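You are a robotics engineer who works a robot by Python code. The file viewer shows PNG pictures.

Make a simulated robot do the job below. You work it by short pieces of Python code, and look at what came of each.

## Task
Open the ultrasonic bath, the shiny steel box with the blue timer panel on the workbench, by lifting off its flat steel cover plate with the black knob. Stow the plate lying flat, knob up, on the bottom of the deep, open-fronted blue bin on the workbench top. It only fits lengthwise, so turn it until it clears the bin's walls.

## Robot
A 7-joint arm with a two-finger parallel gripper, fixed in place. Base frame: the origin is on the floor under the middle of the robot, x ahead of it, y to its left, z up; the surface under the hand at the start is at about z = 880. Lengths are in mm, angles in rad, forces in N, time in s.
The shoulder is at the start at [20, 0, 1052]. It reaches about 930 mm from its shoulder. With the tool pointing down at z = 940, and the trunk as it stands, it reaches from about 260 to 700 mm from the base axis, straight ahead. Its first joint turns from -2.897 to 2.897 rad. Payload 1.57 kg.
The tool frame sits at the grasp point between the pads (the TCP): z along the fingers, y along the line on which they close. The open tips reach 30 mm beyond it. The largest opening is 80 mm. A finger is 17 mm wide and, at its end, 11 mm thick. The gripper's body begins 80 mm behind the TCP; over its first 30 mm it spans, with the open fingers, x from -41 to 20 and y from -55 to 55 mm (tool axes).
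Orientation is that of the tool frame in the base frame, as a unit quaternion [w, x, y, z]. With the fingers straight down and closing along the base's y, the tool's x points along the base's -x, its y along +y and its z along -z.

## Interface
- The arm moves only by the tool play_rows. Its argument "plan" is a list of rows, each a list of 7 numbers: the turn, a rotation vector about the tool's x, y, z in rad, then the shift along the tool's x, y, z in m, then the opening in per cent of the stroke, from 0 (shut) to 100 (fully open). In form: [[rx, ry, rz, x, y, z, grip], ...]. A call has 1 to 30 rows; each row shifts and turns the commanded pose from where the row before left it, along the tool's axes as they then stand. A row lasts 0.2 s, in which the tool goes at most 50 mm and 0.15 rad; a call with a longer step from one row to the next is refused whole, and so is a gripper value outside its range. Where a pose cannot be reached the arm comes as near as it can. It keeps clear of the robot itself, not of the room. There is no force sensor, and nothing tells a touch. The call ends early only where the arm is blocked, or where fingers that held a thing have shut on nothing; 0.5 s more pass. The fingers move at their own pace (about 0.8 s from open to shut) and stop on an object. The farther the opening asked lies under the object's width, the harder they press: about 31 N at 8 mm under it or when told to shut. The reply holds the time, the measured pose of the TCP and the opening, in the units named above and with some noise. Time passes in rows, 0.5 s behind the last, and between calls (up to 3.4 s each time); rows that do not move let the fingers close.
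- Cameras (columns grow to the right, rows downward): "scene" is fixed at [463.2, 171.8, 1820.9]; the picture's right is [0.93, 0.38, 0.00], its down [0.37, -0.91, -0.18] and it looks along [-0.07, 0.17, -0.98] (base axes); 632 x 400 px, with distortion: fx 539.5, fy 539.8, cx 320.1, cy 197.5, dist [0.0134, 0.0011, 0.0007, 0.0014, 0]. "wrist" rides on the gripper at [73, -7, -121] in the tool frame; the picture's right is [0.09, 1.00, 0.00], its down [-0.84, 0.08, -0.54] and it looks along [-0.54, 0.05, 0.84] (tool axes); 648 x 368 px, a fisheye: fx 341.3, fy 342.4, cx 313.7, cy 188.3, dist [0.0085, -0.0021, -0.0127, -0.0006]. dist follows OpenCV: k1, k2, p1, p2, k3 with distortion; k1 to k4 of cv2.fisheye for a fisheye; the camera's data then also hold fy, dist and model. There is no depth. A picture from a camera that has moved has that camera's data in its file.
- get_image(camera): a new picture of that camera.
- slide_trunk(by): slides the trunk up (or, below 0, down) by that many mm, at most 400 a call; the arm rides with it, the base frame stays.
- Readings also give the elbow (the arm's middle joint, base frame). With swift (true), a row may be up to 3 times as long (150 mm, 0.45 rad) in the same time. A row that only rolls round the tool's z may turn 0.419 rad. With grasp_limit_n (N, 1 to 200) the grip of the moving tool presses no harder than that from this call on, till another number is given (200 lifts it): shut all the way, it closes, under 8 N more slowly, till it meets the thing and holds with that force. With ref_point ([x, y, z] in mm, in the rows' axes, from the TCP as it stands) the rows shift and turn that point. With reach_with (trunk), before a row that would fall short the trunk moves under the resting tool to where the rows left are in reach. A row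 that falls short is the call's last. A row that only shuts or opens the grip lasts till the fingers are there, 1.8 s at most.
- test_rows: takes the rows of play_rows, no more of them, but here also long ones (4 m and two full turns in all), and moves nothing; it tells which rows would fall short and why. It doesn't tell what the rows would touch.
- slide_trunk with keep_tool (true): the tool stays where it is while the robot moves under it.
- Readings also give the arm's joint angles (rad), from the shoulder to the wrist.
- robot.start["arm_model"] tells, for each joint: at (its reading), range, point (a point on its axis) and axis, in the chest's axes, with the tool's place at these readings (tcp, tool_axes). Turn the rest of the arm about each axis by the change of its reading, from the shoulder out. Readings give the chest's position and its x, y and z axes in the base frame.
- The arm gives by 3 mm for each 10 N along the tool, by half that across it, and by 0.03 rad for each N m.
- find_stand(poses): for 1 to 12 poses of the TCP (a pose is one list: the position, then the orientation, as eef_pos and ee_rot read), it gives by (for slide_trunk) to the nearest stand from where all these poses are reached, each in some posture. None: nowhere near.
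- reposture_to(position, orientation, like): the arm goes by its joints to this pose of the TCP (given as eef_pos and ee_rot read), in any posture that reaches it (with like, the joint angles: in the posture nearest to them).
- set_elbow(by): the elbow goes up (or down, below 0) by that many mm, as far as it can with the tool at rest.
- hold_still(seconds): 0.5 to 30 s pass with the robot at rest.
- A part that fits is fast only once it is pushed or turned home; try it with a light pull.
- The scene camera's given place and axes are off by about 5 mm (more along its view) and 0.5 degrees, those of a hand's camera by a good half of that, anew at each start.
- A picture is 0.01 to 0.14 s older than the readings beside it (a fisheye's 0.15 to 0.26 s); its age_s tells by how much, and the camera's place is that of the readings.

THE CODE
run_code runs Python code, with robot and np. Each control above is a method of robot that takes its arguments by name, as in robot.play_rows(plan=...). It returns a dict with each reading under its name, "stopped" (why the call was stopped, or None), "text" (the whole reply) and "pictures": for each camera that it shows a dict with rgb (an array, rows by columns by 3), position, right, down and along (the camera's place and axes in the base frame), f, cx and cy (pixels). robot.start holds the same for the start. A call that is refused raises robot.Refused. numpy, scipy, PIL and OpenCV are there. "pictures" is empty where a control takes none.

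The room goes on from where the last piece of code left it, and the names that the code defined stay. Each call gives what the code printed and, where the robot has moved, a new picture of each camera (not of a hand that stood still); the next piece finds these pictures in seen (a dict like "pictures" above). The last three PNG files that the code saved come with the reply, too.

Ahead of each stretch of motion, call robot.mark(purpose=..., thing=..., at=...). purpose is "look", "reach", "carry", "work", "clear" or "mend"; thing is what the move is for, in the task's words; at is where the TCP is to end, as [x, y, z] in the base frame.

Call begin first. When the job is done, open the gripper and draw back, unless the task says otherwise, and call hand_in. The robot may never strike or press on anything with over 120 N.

Request:
begin()

```text
The code runs in /workdir/runs/start0.
clock: 0.0
eef_pos: [495.9, 135.0, 1149.1]
ee_rot: [0.0, 0.0, 1.0, 0.0]
gripper_width: 80.1
joint angles: [-0.162, 0.344, 0.157, 1.347, -0.052, 1.454, 0.316]
elbow: [172.8, 29.2, 1378.6]
trunk travel left (down, up): [-232.0, 248.0]
chest position: [-0.2, 0.5, 1052.7]
chest axes: [[1.0, 0.0, 0.0], [0.0, 1.0, 0.0], [0.0, 0.0, 1.0]]
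at 0 s; pictures: scene, wrist
```

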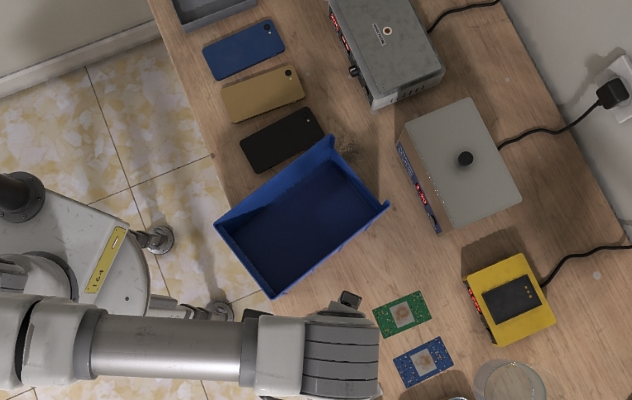

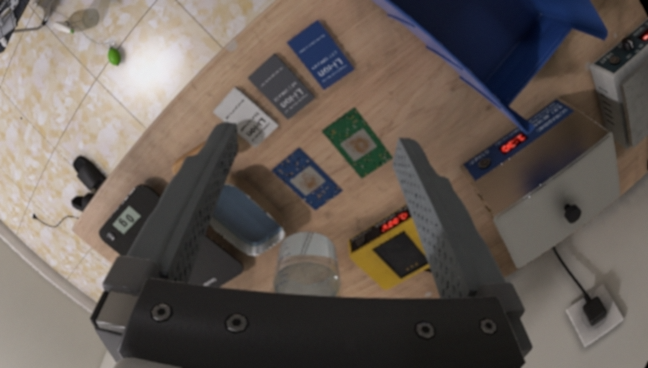

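```python
import cv2
from PIL import Image
print({k:(v if k!='pictures' else None) for k,v in robot.start.items()})
P=robot.start['pictures']
for k,v in P.items():
    print(k,{a:b for a,b in v.items() if a!='rgb'})
def crop(p,box,s,name):
    im=Image.fromarray(p['rgb'] if isinstance(p,dict) else p).crop(box)
    im=im.resize((im.width*s,im.height*s),Image.BICUBIC); im.save(name)
crop(P['scene'],(200,110,410,320),5,'a.png')
crop(P['scene'],(380,80,540,250),6,'b.png')
crop(P['wrist'],(360,0,648,290),4,'c.png')
```

```text
{'stopped': None, 'text': 'clock: 0.0\neef_pos: [495.9, 135.0, 1149.1]\nee_rot: [0.0, 0.0, 1.0, 0.0]\ngripper_width: 80.1\njoint angles: [-0.162, 0.344, 0.157, 1.347, -0.052, 1.454, 0.316]\nelbow: [172.8, 29.2, 1378.6]\ntrunk travel left (down, up): [-232.0, 248.0]\nchest position: [-0.2, 0.5, 1052.7]\nchest axes: [[1.0, 0.0, 0.0], [0.0, 1.0, 0.0], [0.0, 0.0, 1.0]]', 'clock': 0.0, 'eef_pos': [495.9, 135.0, 1149.1], 'ee_rot': [0.0, 0.0, 1.0, 0.0], 'gripper_width': 80.1, 'joint angles': [-0.162, 0.344, 0.157, 1.347, -0.052, 1.454, 0.316], 'elbow': [172.8, 29.2, 1378.6], 'trunk travel left (down, up)': [-232.0, 248.0], 'chest position': [-0.2, 0.5, 1052.7], 'chest axes': [[1.0, 0.0, 0.0], [0.0, 1.0, 0.0], [0.0, 0.0, 1.0]], 'pictures': None, 'arm_model': {'at': [-0.16232, 0.34418, 0.15673, 1.34774, -0.05306, 1.45368, 0.31608], 'range': [[-2.86234, 2.86234], [-1.46608, 2.05949], [-2.56563, 2.56563], [0.03491, 2.56563], [-2.86234, 2.86234], [-2.00713, 2.00713], [-3.00197, 3.00197]], 'point': [[20.0, 0.0, -140.0], [20.0, 0.0, 0.0], [56.0, 5.9, 101.7], [170.4, 30.0, 327.5], [277.5, 63.2, 348.7], [495.7, 134.5, 321.7], [495.7, 134.5, 251.7]], 'axis': [[0.0, 0.0, -1.0], [-0.1616, 0.9869, 0.0], [0.333, 0.0545, 0.9413], [-0.3046, 0.951, 0.0527], [0.9439, 0.3088, -0.1169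], [-0.3109, 0.9504, 0.0], [-0.0001, 0.0, -1.0]], 'slides': [False, False, False, False, False, False, False], 'tcp': [495.7, 134.5, 96.7], 'tool_axes': [[-1.0, 0.0, 0.0001], [0.0, 1.0, 0.0], [-0.0001, 0.0, -1.0]]}}
scene {'position': array([ 463.2,  171.8, 1820.9]), 'right': array([0.9264, 0.3765, 0.    ]), 'down': array([ 0.3701, -0.9107, -0.1836]), 'along': array([-0.0691,  0.1701, -0.983 ]), 'f': 539.5, 'cx': 320.1, 'cy': 197.5, 'fy': 539.8, 'dist': array([0.0134, 0.0011, 0.0007, 0.0014, 0.    ]), 'model': 'radial', 'age_s': 0.026}
wrist {'position': array([ 422.9,  127.8, 1269.9]), 'right': array([-9.270e-02,  9.956e-01,  2.000e-04]), 'down': array([0.8363, 0.0777, 0.5426]), 'along': array([ 0.5402,  0.0505, -0.84  ]), 'f': 341.3, 'cx': 313.7, 'cy': 188.3, 'fy': 342.4, 'dist': array([ 0.0085, -0.0021, -0.0127, -0.0006]), 'model': 'fisheye', 'age_s': 0.197}
at 0 s; pictures: a.png, b.png, c.png
```

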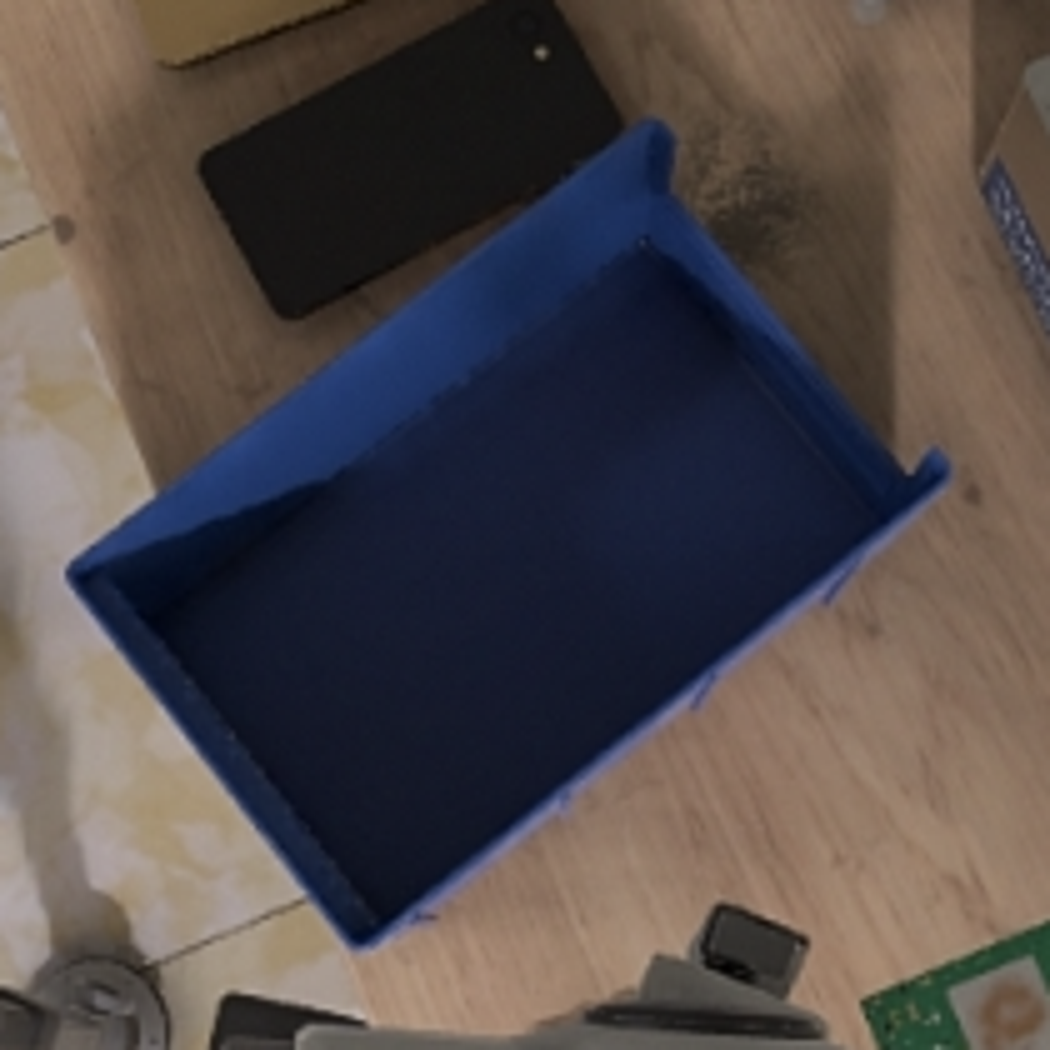

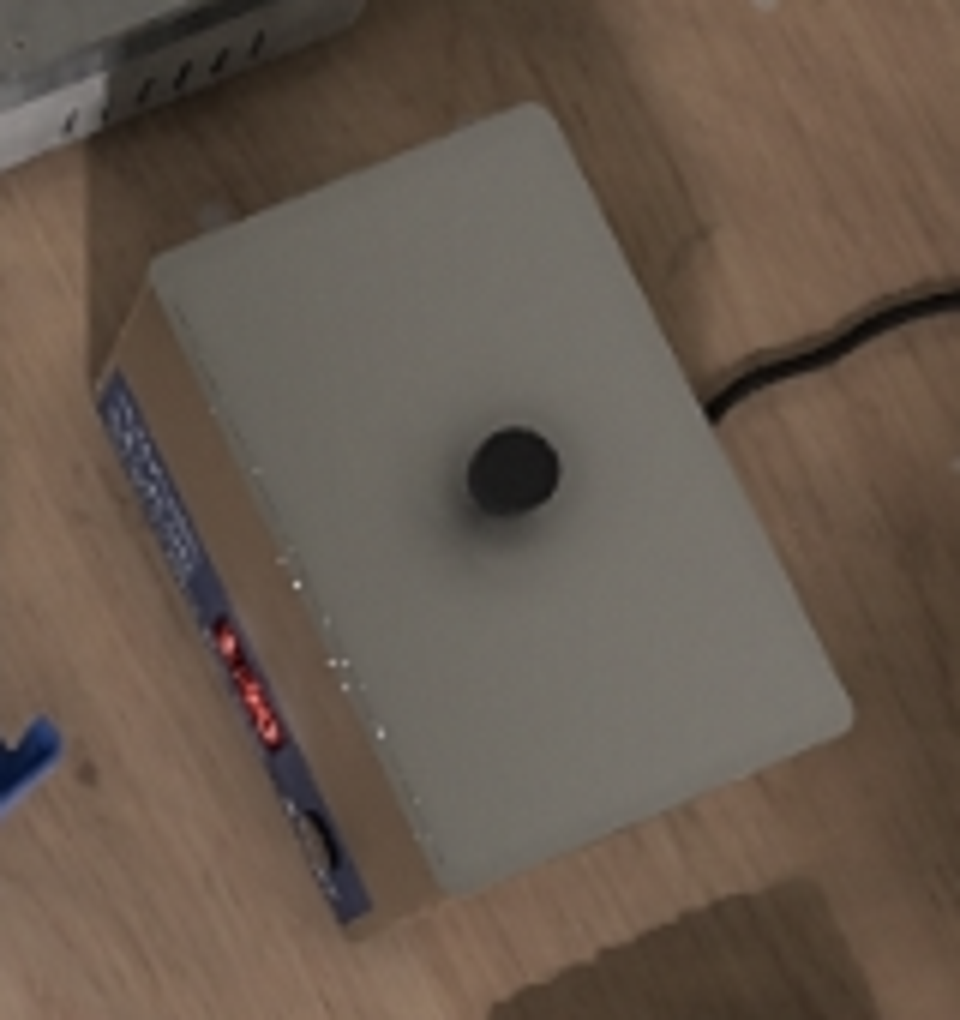

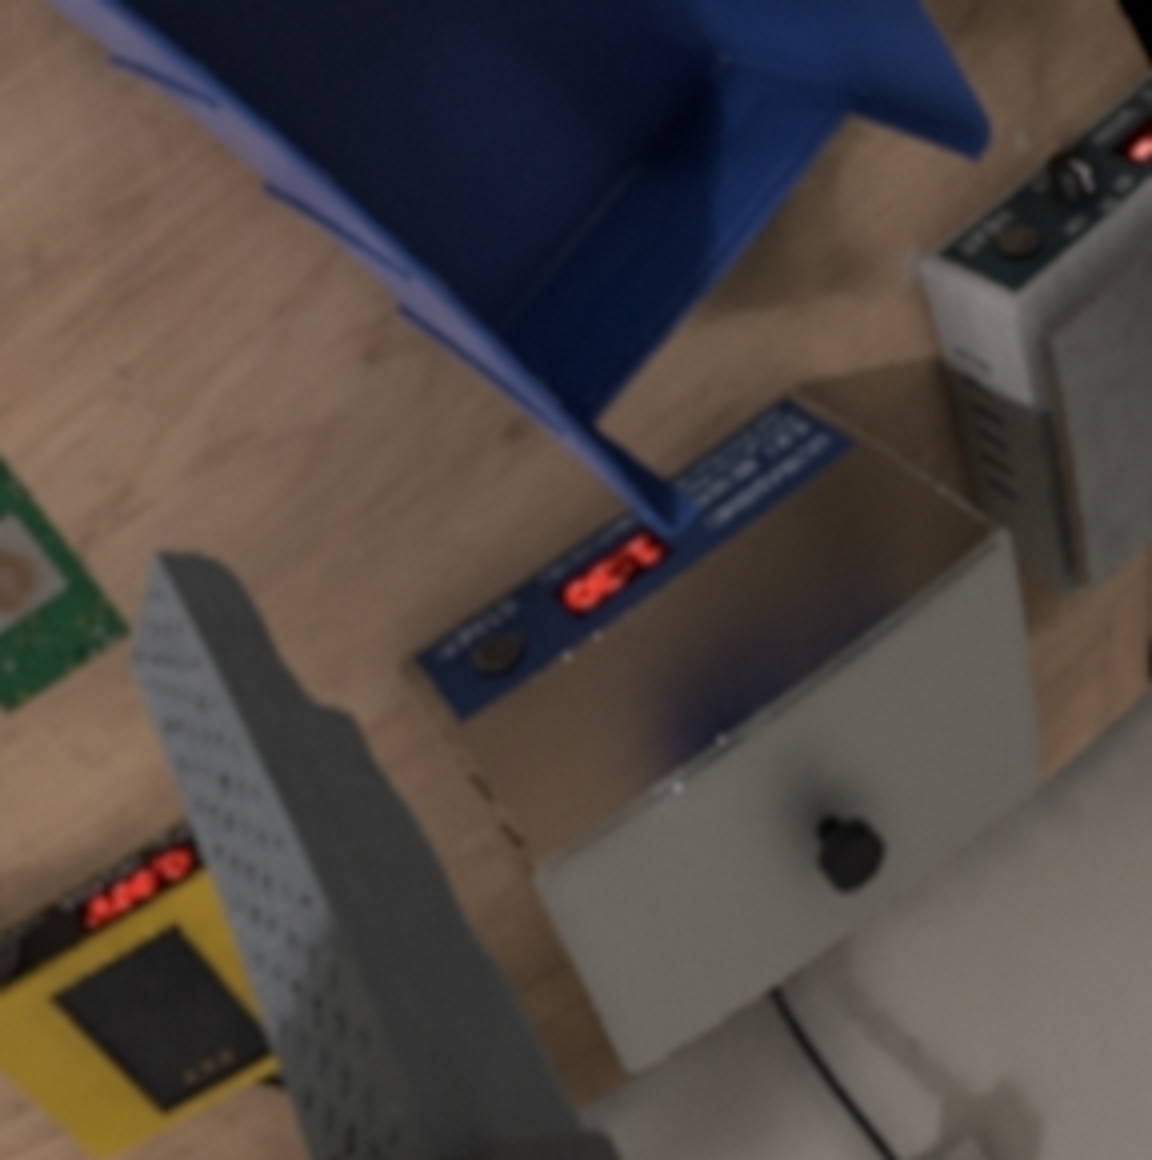

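```python
from scipy.spatial.transform import Rotation as Rot
from scipy.optimize import least_squares
np.set_printoptions(precision=3,suppress=True)
def Kof(p): return np.array([[p['f'],0,p['cx']],[0,p['fy'],p['cy']],[0,0,1.]])
def Rof(p):
    M=np.stack([p['right'],p['down'],p['along']],1); u,s,vt=np.linalg.svd(M); return u@vt
def ray(p,uv):
    a=np.array(uv,float).reshape(1,1,2)
    if p['model']=='fisheye': n=cv2.fisheye.undistortPoints(a,Kof(p),np.array(p['dist']).reshape(4,1)).ravel()
    else: n=cv2.undistortPoints(a,Kof(p),np.array(p['dist'])).ravel()
    d=Rof(p)@np.array([n[0],n[1],1]); return np.array(p['position'],float),d/np.linalg.norm(d)
def proj(p,X):
    X=np.atleast_2d(np.array(X,float)); c=(X-p['position'])@Rof(p)
    if p['model']=='fisheye':
        r=np.hypot(c[:,0],c[:,1]); th=np.arctan2(r,c[:,2]); k=p['dist']
        td=th*(1+k[0]*th**2+k[1]*th**4+k[2]*th**6+k[3]*th**8)
        return np.stack([p['f']*td*c[:,0]/r+p['cx'],p['fy']*td*c[:,1]/r+p['cy']],1)
    return cv2.projectPoints(c,np.zeros(3),np.zeros(3),Kof(p),np.array(p['dist']))[0].reshape(-1,2)
def atz(p,uv,z):
    o,d=ray(p,uv); return o+d*(z-o[2])/d[2]
def tri(*obs):
    A=np.zeros((3,3));b=np.zeros(3);rs=[ray(p,uv) for p,uv in obs]
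    for o,d in rs:
        M=np.eye(3)-np.outer(d,d);A+=M;b+=M@o
    X=np.linalg.solve(A,b)
    return X,[round(float(np.linalg.norm(np.cross(X-o,d))),1) for o,d in rs]
def avg(cam,n=8):
    ps=[robot.get_image(camera=cam)['pictures'][cam] for i in range(n)]
    p=dict(ps[-1]); p['rgb']=np.mean([q['rgb'].astype(float) for q in ps],0).round().astype(np.uint8)
    for k in ['position','right','down','along']: p[k]=np.mean([q[k] for q in ps],0)
    return p
S0=avg('scene');W0=avg('wrist')
def un(x,y,box,s): return (box[0]+(x+.5)/s-.5,box[1]+(y+.5)/s-.5)
a=lambda x,y:un(x,y,(200,110),5); b=lambda x,y:un(x,y,(380,80),6); c=lambda x,y:un(x,y,(360,0),4)
for n,s,w in [('knob',b(514,470),c(850,856)),('lid NL',b(148,262),c(1003,530)),('lid NR',b(450,900),c(537,877)),('lid FR',b(860,725),c(630,1075)),('lid FL',b(540,95),c(1040,780)),('bath bottom R',b(347,940),c(410,655)),('bin ear R',a(945,470),c(680,530)),('bin ear L',a(660,122),c(985,150)),('bin floor corner',a(644,241),c(720,60)),('bin lip L',a(670,195),c(850,112)),('bin lip R',a(908,475),c(597,425))]:
    print(n,*tri((S0,s),(W0,w)))
print('green',tri((S0,(402,314)),(W0,(359,143))),'blue',tri((S0,(423,361)),(W0,(308,180))))
g=lambda p,gm:(255*(p['rgb']/255.)**gm).astype(np.uint8)
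crop(g(S0,.6),(200,110,410,320),5,'a.png')
crop(S0,(0,0,632,400),2,'b.png')
crop(g(W0,.7),(360,0,648,290),4,'c.png')
```

```text
knob [ 592.015  451.524 1014.883] [2.3, 2.3]
lid NL [487.137 474.667 999.095] [3.2, 3.2]
lid NR [ 614.137  343.621 1004.883] [0.6, 0.6]
lid FR [698.236 427.222 997.783] [1.2, 1.2]
lid FL [567.328 558.001 997.694] [2.7, 2.7]
bath bottom R [611.1   347.272 887.124] [0.9, 0.9]
bin ear R [ 507.947  342.449 1008.123] [1.5, 1.5]
bin ear L [ 388.25   414.807 1001.764] [4.2, 4.2]
bin floor corner [387.233 406.301 884.47 ] [3.3, 3.3]
bin lip L [393.518 407.462 951.6  ] [1.8, 1.8]
bin lip R [500.821 348.02  951.914] [2.0, 2.0]
green (array([601.752, 201.315, 878.617]), [1.1, 1.1]) blue (array([661.271, 141.988, 880.097]), [0.4, 0.4])
at 0 s; pictures: a.png, b.png, c.png
```

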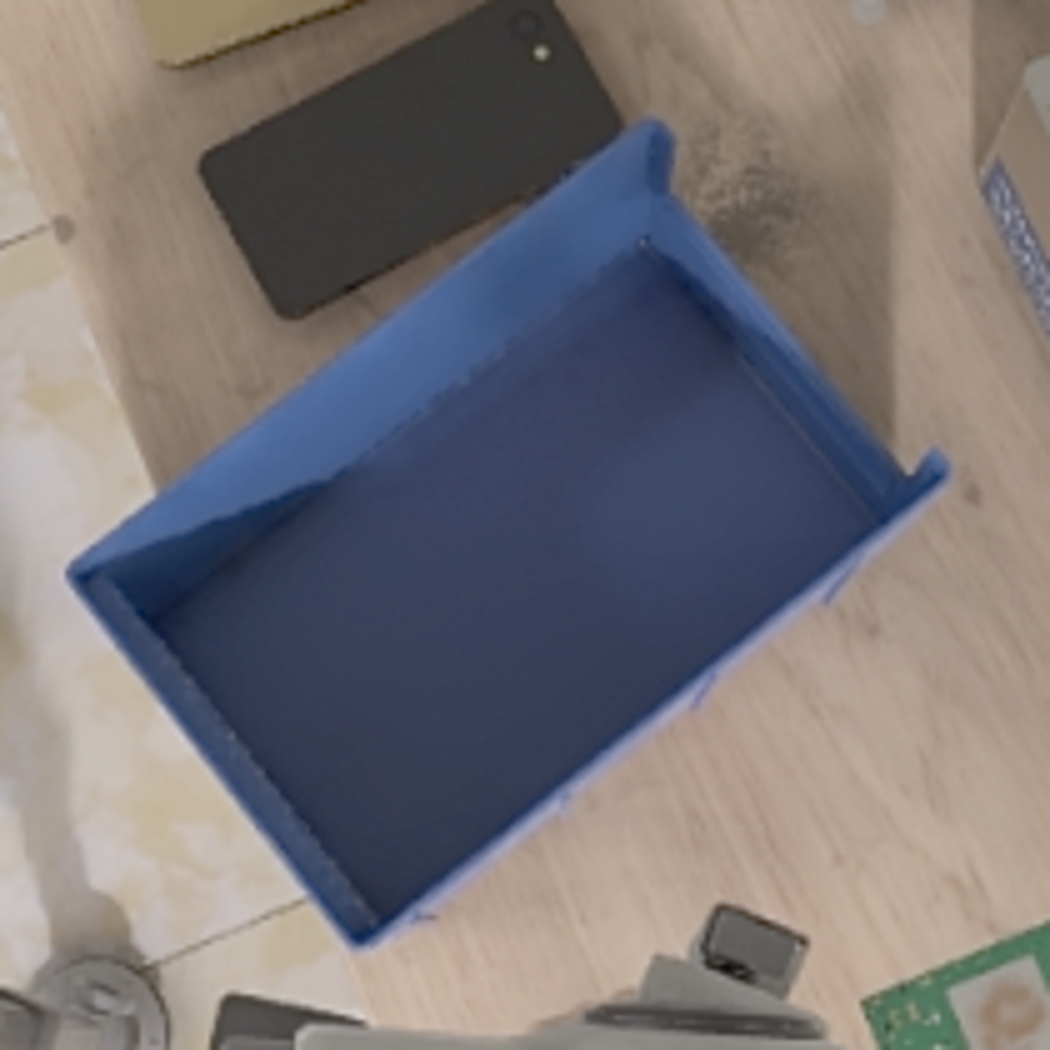

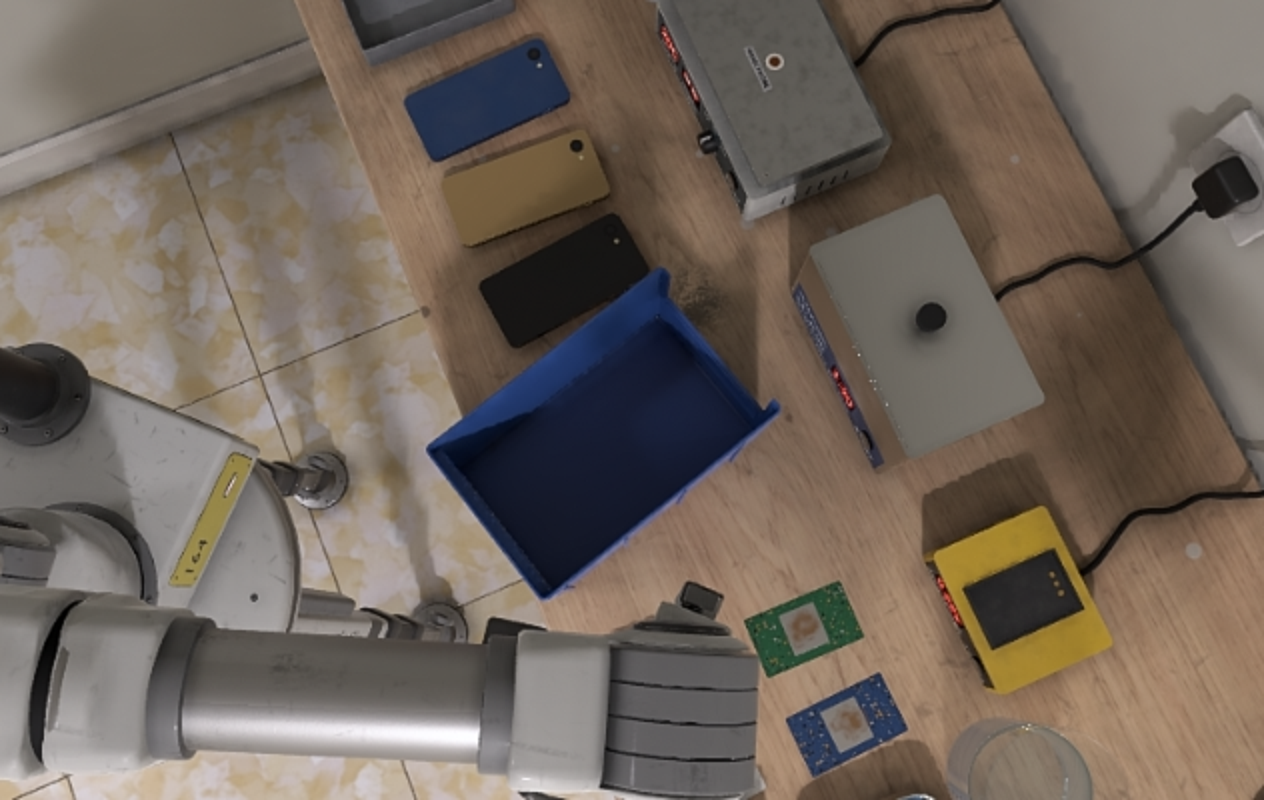

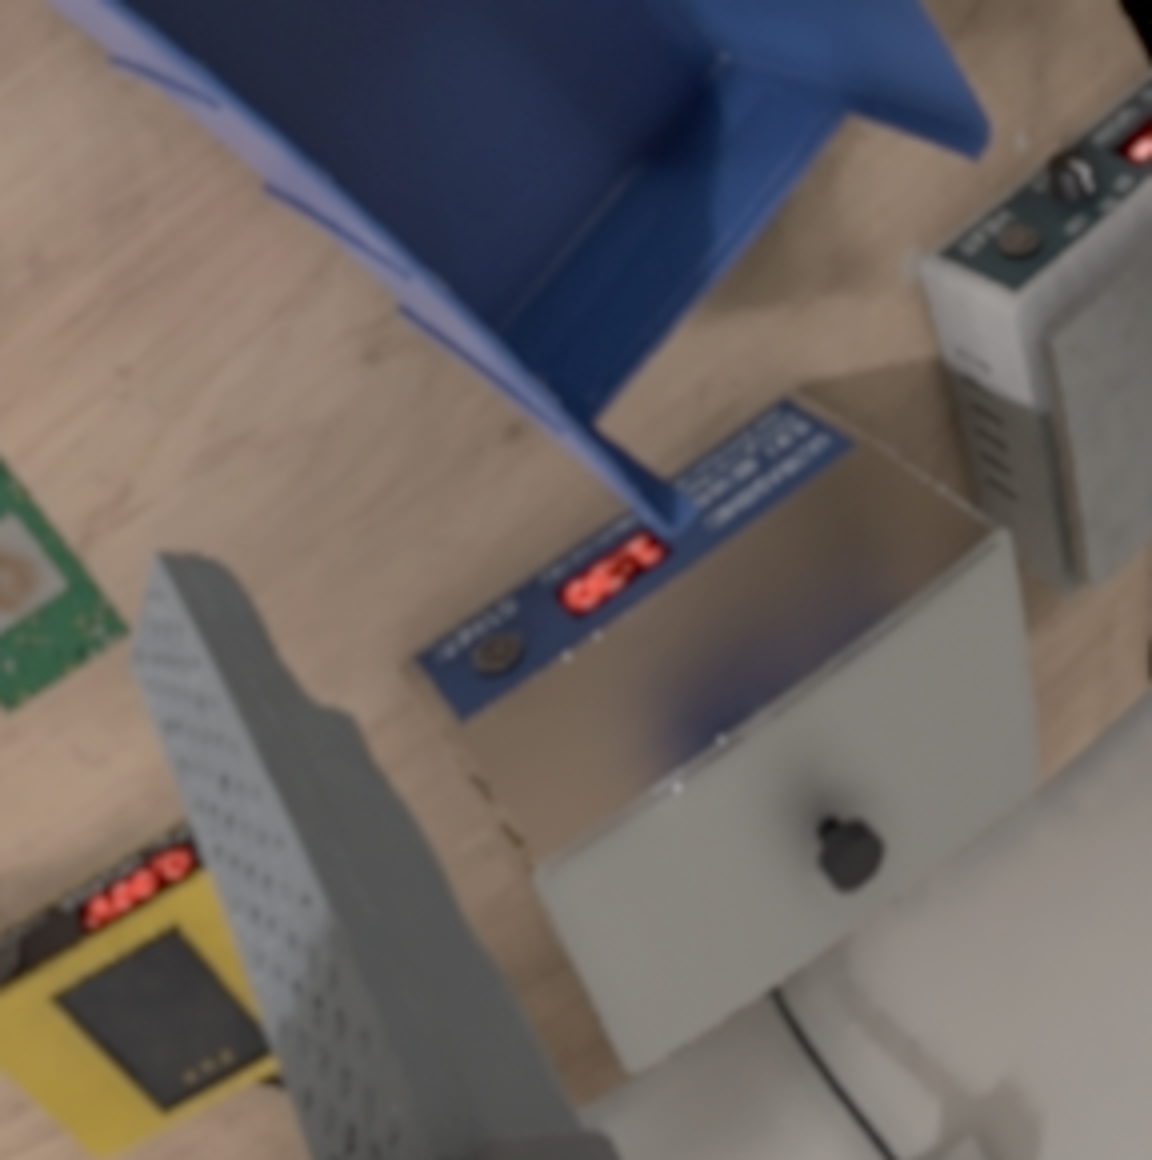

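```python
for z in (1000,1005):
    pts={n:atz(S0,a(*uv),z) for n,uv in dict(BL=(66,573),BR=(357,951),FR=(950,478),FL=(652,116),inBL=(105,572),inBR=(380,920)).items()}
    print(z,pts)
    for p,q in [('BL','BR'),('FL','FR'),('BL','FL'),('BR','FR')]:
        d=pts[q]-pts[p];print(p,q,np.linalg.norm(d),np.degrees(np.arctan2(d[1],d[0])))
for n,uv in dict(flFL=(644,241),flL=(155,620),flF=(875,525)).items(): print(n,atz(S0,a(*uv),883))
L={n:atz(S0,b(*uv),999) for n,uv in dict(NL=(148,262),NR=(450,900),FR=(860,725),FL=(540,95)).items()}
for p,q in [('NL','NR'),('FL','FR'),('NL','FL'),('NR','FR')]:
    d=L[q]-L[p];print(p,q,np.linalg.norm(d),np.degrees(np.arctan2(d[1],d[0])))
print(np.mean(list(L.values()),0))
crop(g(S0,.5),(205,200,305,305),10,'a.png')
crop(g(S0,.5),(305,125,400,240),9,'b.png')
crop(g(W0,.5),(550,190,595,235),20,'c.png')
```

```text
1000 {'BL': array([ 268.655,  213.323, 1000.   ]), 'BR': array([ 395.975,  142.257, 1000.   ]), 'FR': array([ 509.35 ,  343.027, 1000.   ]), 'FL': array([ 380.774,  416.231, 1000.   ]), 'inBL': array([ 279.614,  218.105, 1000.   ]), 'inBR': array([ 398.789,  153.226, 1000.   ])}
BL BR 145.8103946817801 -29.168967814849537
FL FR 147.95411265500493 -29.65498618955391
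BL FL 231.8237400544311 61.07667577480259
BR FR 230.56942647052958 60.546625716718175
1005 {'BL': array([ 269.84,  213.07, 1005.  ]), 'BR': array([ 396.385,  142.437, 1005.   ]), 'FR': array([ 509.068,  341.984, 1005.   ]), 'FL': array([ 381.276,  414.742, 1005.   ]), 'inBL': array([ 280.733,  217.823, 1005.   ]), 'inBR': array([ 399.181,  153.34 , 1005.   ])}
BL BR 144.92228166751656 -29.168967814849537
FL FR 147.05294252067065 -29.65498618955391
BL FL 230.41173043051575 61.076675774802595
BR FR 229.16505671495324 60.546625716718175
flFL [383.788 406.745 883.   ]
flL [276.529 215.848 883.   ]
flF [497.47  341.844 883.   ]
NL NR 184.52667097051403 -44.90634425761862
FL FR 186.0550798097364 -44.64521099099882
NL FL 115.57559837733162 45.818934105035396
NR FR 116.4143243097177 45.06240170751048
[590.125 451.717 999.   ]
at 0 s; pictures: a.png, b.png, c.png
```

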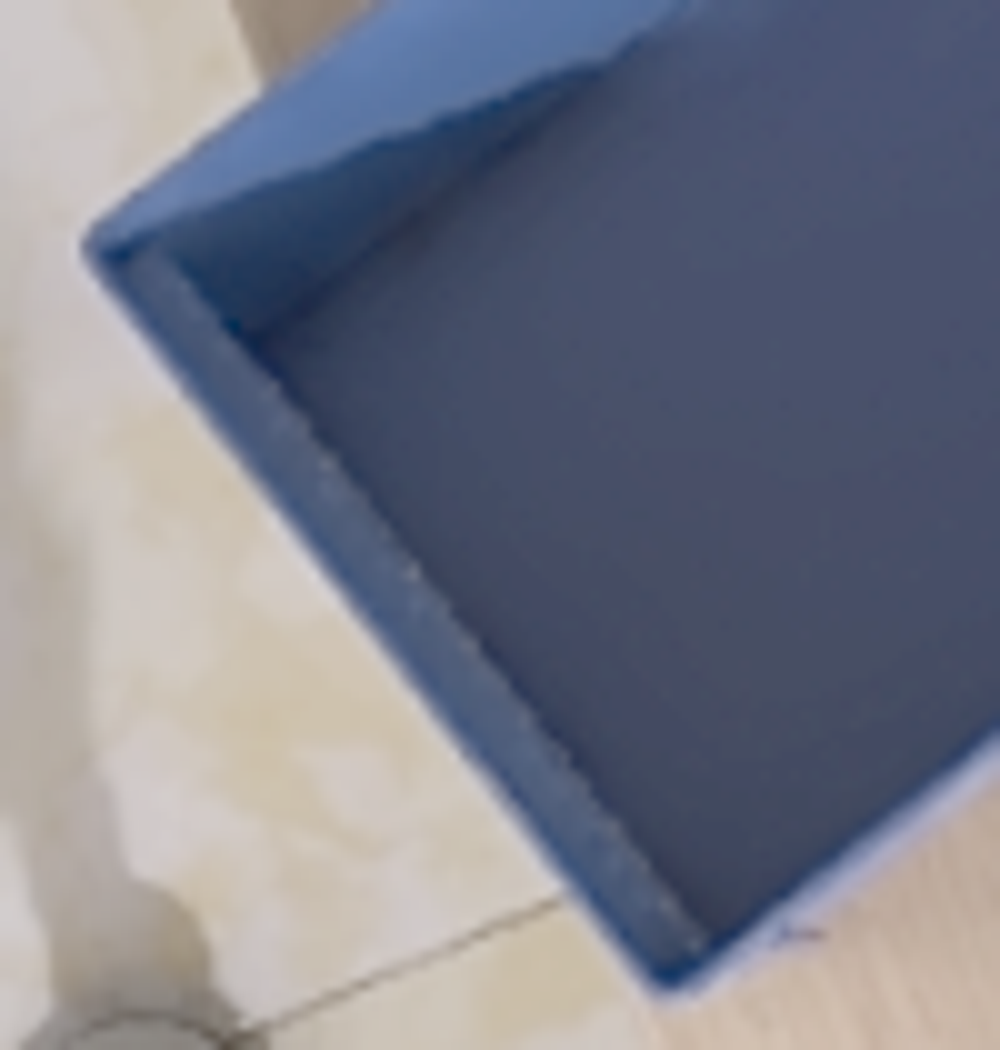

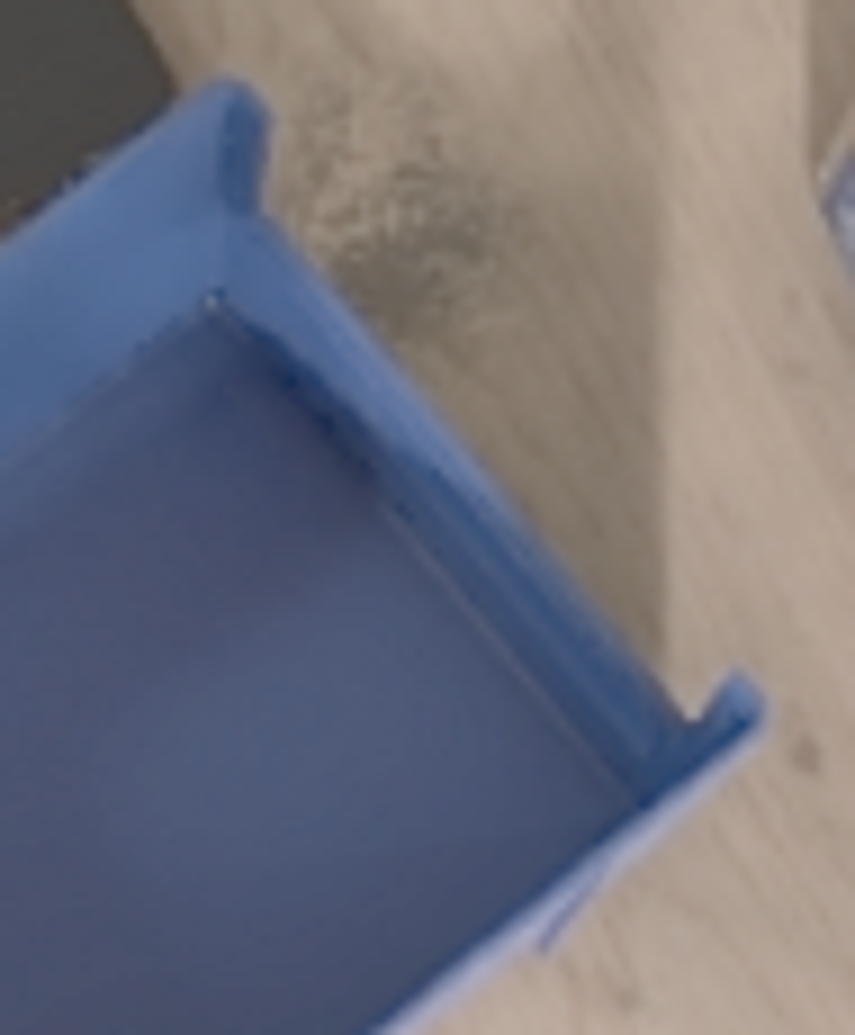

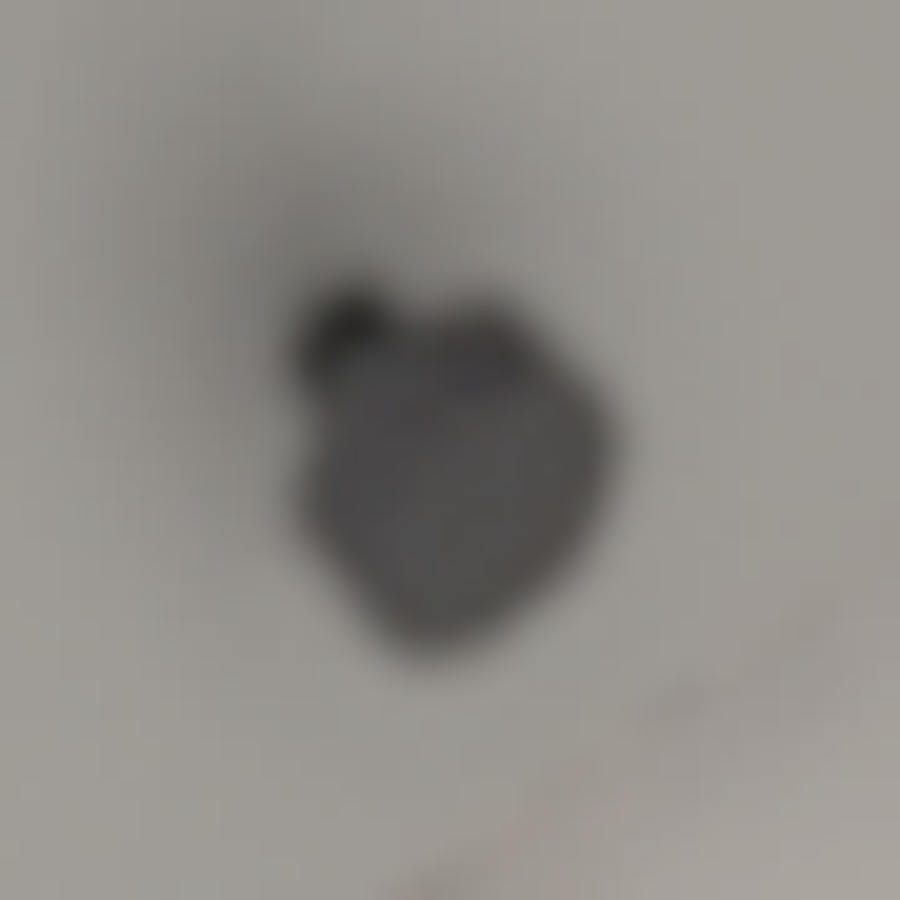

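```python
R0=np.diag([-1.,1,-1])
def ori(head,lean):
    return Rot.from_euler('z',head,degrees=True).as_matrix()@Rot.from_euler('y',-lean,degrees=True).as_matrix()@R0
def q_of(R):
    x,y,z,w=Rot.from_matrix(R).as_quat();return [float(w),float(x),float(y),float(z)]
def R_of(q): return Rot.from_quat([q[1],q[2],q[3],q[0]]).as_matrix()
knob=np.array([591,452,1015.]); binc=np.array([390,280,902.])
for lean in (0,6,8,9,10,12,15):
    Rg=ori(45.3,lean);Rb=ori(-29.3,lean)
    pg=knob-18*Rg[:,2];pb=binc-18*Rb[:,2]
    poses=[list(map(float,pg))+q_of(Rg),list(map(float,pg+[0,0,50]))+q_of(Rg),list(map(float,pb+[0,0,160]))+q_of(Rb),list(map(float,pb))+q_of(Rb)]
    r=robot.find_stand(poses=poses);print(lean,Rg[:,2],r['text'])
```

```text
0 [ 0.  0. -1.] by: None
6 [ 0.074  0.074 -0.995] by: None
8 [ 0.098  0.099 -0.99 ] by: None
9 [ 0.11   0.111 -0.988] by: None
10 [ 0.122  0.123 -0.985] by: None
12 [ 0.146  0.148 -0.978] by: None
15 [ 0.182  0.184 -0.966] by: 200.0
at 0 s; pictures: scene, wrist
```

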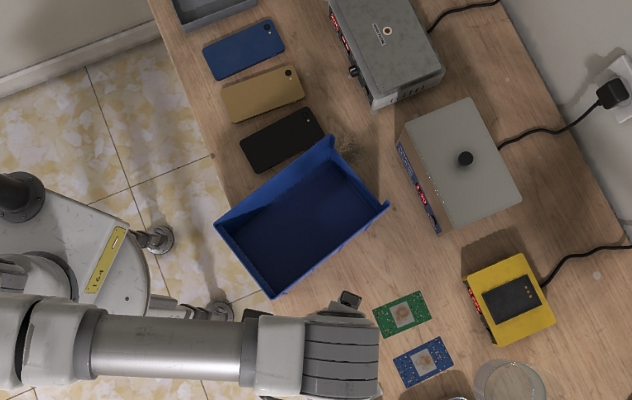

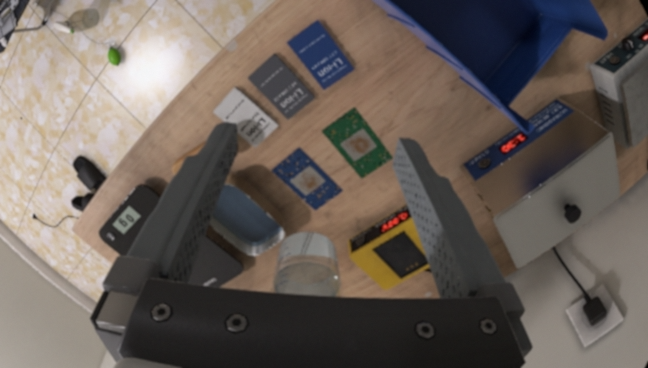

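```python
AM=robot.start['arm_model']
def fk(q,cz=1052.7):
    R=np.eye(3);t=np.zeros(3);pts=[]
    for i in range(7):
        p=np.array(AM['point'][i]);ax=np.array(AM['axis'][i]);ax=ax/np.linalg.norm(ax)
        pts.append(R@p+t+[0,0,cz])
        Ri=Rot.from_rotvec(ax*(q[i]-AM['at'][i])).as_matrix()
        t=R@(p-Ri@p)+t;R=R@Ri
    return R@np.array(AM['tcp'])+t+[0,0,cz],R@np.array(AM['tool_axes']).T,np.array(pts)
for e in (0.035,0.1,0.2,0.3,0.4,0.5,0.6,0.7,0.8,0.9):
    q=list(AM['at']);q[3]=e;_,_,pp=fk(q);print(e,np.linalg.norm(pp[5]-pp[1]))
def rows_from(p,R,path):
    rows=[]
    for p2,R2,gr in path:
        rows.append([float(v) for v in (*Rot.from_matrix(R.T@R2).as_rotvec(),*(R.T@(p2-p)/1000),gr)]);p,R=p2,R2
    return rows
p0=np.array(robot.start['eef_pos'])
for tr in (200,):
  for lean in (7,8,9,10,11,12,13):
    Rg=ori(45.3,lean);pg=knob-18*Rg[:,2]-[0,0,tr]
    r=robot.test_rows(plan=rows_from(p0,R0,[(pg-60*Rg[:,2],Rg,60),(pg,Rg,60),(pg+[0,0,40],Rg,60)]))
    print(tr,lean,r['text'])
```

```text
0.035 701.1070037406278
0.1 702.5610534961052
0.2 703.3500186378279
0.3 702.3823843667158
0.4 699.6605751069991
0.5 695.1914105725841
0.6 688.9860891863054
0.7 681.0601608838466
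0.8 671.4334894161046
0.9 660.1302043140445
200 7 every row is in reach
200 8 every row is in reach
200 9 every row is in reach
200 10 every row is in reach
200 11 every row is in reach
200 12 every row is in reach
200 13 every row is in reach
at 0 s; pictures: scene, wrist
```

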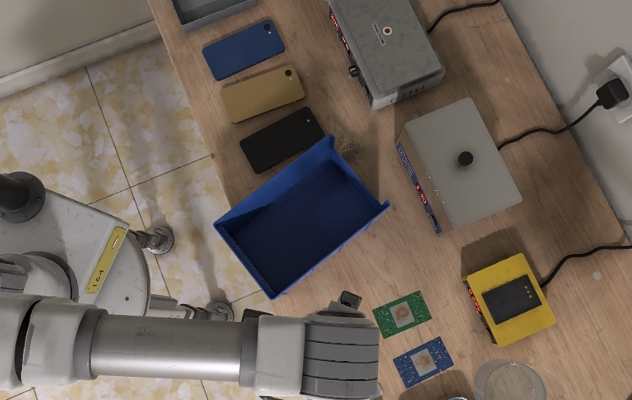

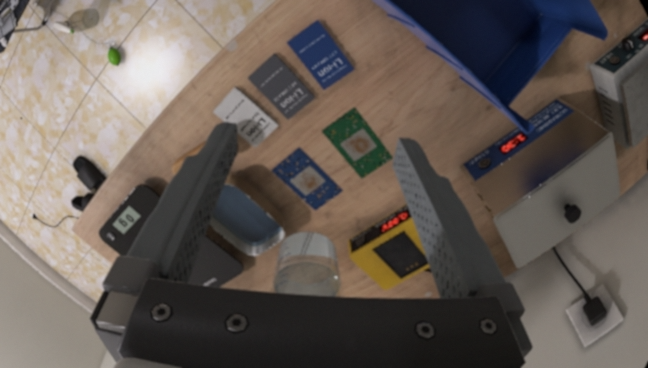

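```python
LEAN=10
st={'r':robot.start}
def pose():
    return np.array(st['r']['eef_pos'],float),R_of(st['r']['ee_rot'])
def ease(n): return [(1-np.cos(np.pi*(i+1)/n))/2 for i in range(n)]
def line(p,R,p2,R2,n,g1,g2=None):
    g2=g1 if g2 is None else g2
    rv=Rot.from_matrix(R.T@R2).as_rotvec()
    return [(p+(p2-p)*s,R@Rot.from_rotvec(rv*s).as_matrix(),g1+(g2-g1)*s) for s in ease(n)]
def play(path,frm=None,**kw):
    p,R=frm if frm is not None else pose()
    r=robot.play_rows(plan=rows_from(p,R,path),**kw);st['r']=r;st['cmd']=path[-1][:2]
    print(r['text']);p,R=pose()
    print('err',p-path[-1][0],np.degrees(Rot.from_matrix(R@path[-1][1].T).as_rotvec()))
    return r
Rg=ori(45.3,LEAN);pg=knob-18*Rg[:,2];pre=pg-55*Rg[:,2]
robot.mark(purpose='reach',thing='black knob of the steel cover plate',at=[float(v) for v in pre])
r=robot.slide_trunk(by=200,keep_tool=True);st['r']=r;print(r['text'])
path=line(*pose(),pre,Rg,12,100,65)
t=robot.test_rows(plan=rows_from(*pose(),path+[(pg,Rg,65),(pg+[0,0,40],Rg,65)]));print(t['text'])
if 'every row is in reach' in t['text'] and r['stopped'] is None:
    S1=avg('scene');W1=avg('wrist')
    play(path)
```

```text
clock: 3.5
eef_pos: [495.0, 135.0, 1147.7]
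ee_rot: [-0.001, 0.0, 1.0, 0.0]
gripper_width: 80.1
joint angles: [-0.171, 0.503, 0.138, 1.719, -0.084, 0.925, 0.342]
elbow: [219.9, 37.5, 1549.9]
trunk travel left (down, up): [-432.0, 48.0]
chest position: [-0.2, 0.4, 1250.8]
chest axes: [[1.0, 0.0, -0.0001], [0.0, 1.0, 0.0], [0.0001, 0.0, 1.0]]
every row is in reach
clock: 6.3
eef_pos: [583.1, 442.2, 1087.4]
ee_rot: [0.082, -0.383, 0.919, 0.036]
gripper_width: 53.1
joint angles: [-0.557, 1.148, 0.297, 0.723, -0.272, 1.122, -0.035]
elbow: [304.8, 190.9, 1369.1]
joints allow a turn about the tool's z of: [3.316, -3.142]
trunk travel left (down, up): [-432.0, 48.0]
chest position: [-0.4, 0.4, 1250.8]
chest axes: [[1.0, 0.0, 0.0001], [0.0, 1.0, 0.0], [-0.0001, 0.0, 1.0]]
err [ 1.016 -0.79   0.509] [ 0.333 -0.059 -0.035]
at 6 s; pictures: scene, wrist
```

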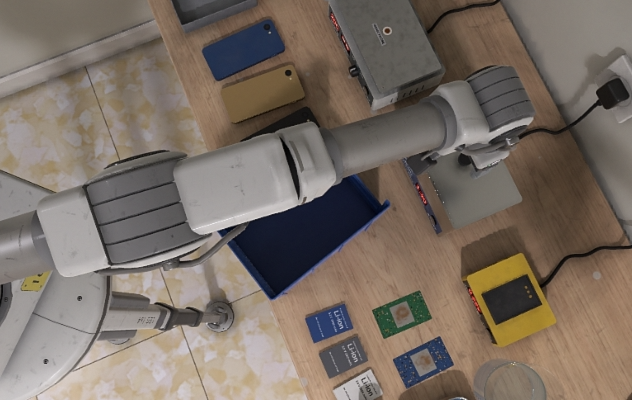

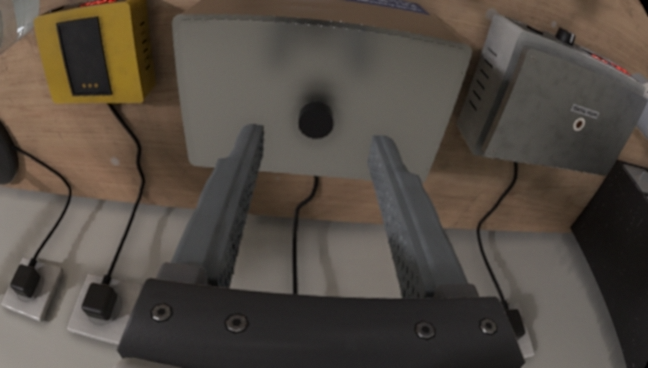

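```python
S2=avg('scene');W2=avg('wrist')
def avgpose(n=10):
    rs=[robot.get_image(camera='wrist') for i in range(n)]
    if 'eef_pos' not in rs[0]: return pose()
    return np.mean([r['eef_pos'] for r in rs],0),R_of(np.mean([r['ee_rot'] for r in rs],0))
print(robot.get_image(camera='wrist')['text'])
T2=avgpose();print(T2,{k:v for k,v in W2.items() if k!='rgb'})
crop(g(W2,.7),(160,0,490,200),4,'a.png')
crop(g(W2,.5),(235,80,405,170),8,'b.png')
crop(g(S2,.7),(380,50,560,250),5,'c.png')
```

```text
taken
(array([ 583.1,  442.2, 1087.4]), array([[-0.693, -0.71 ,  0.123],
       [-0.699,  0.704,  0.129],
       [-0.178,  0.003, -0.984]])) {'position': array([ 522.8,  370.9, 1194. ]), 'right': array([-0.771,  0.637, -0.014]), 'down': array([0.458, 0.569, 0.683]), 'along': array([ 0.443,  0.52 , -0.73 ]), 'f': 341.3, 'cx': 313.7, 'cy': 188.3, 'fy': 342.4, 'dist': array([ 0.009, -0.002, -0.013, -0.001]), 'model': 'fisheye', 'age_s': 0.204}
at 6 s; pictures: a.png, b.png, c.png
```

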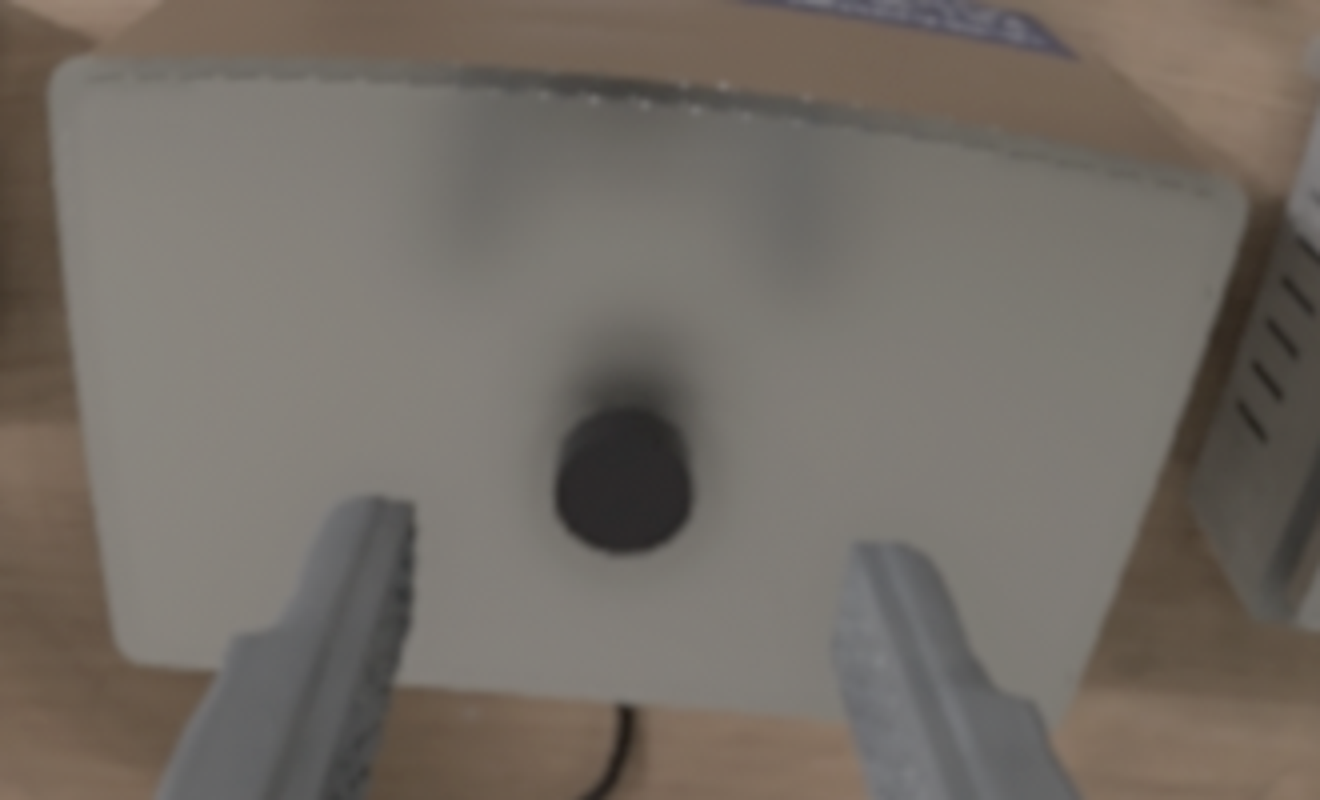

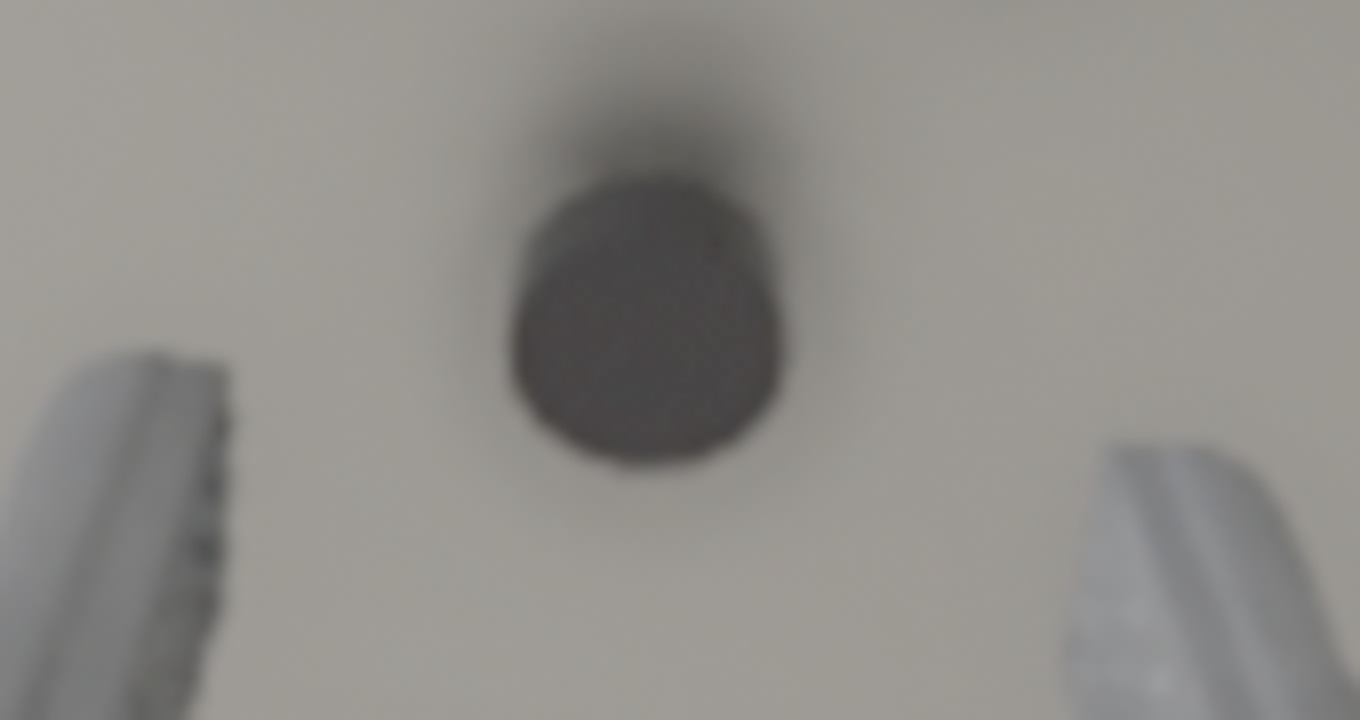

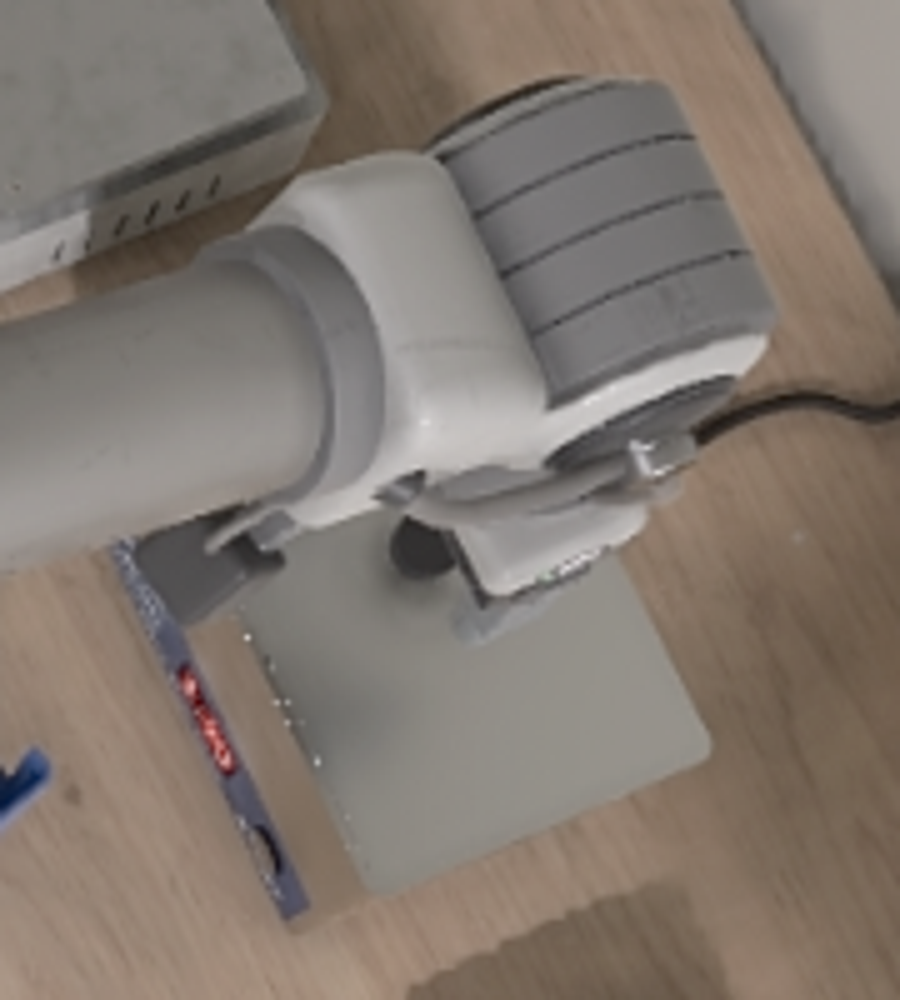

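```python
def mosaic(items,name):
    ims=[Image.fromarray(g(p,.7)).crop(bx).resize(((bx[2]-bx[0])*s,(bx[3]-bx[1])*s),Image.BICUBIC) for p,bx,s in items]
    M=Image.new('RGB',(sum(i.width for i in ims),max(i.height for i in ims)));x=0
    for i in ims: M.paste(i,(x,0));x+=i.width
    M.save(name)
mosaic([(S2,(460,240,610,360),5),(W2,(30,0,160,180),5)],'a.png')
mosaic([(S0,(320,0,450,120),5),(W2,(460,0,648,180),4)],'b.png')
mosaic([(S2,(300,280,460,400),4),(W0,(210,10,400,220),4)],'c.png')
```

```text
at 6 s; pictures: a.png, b.png, c.png
```

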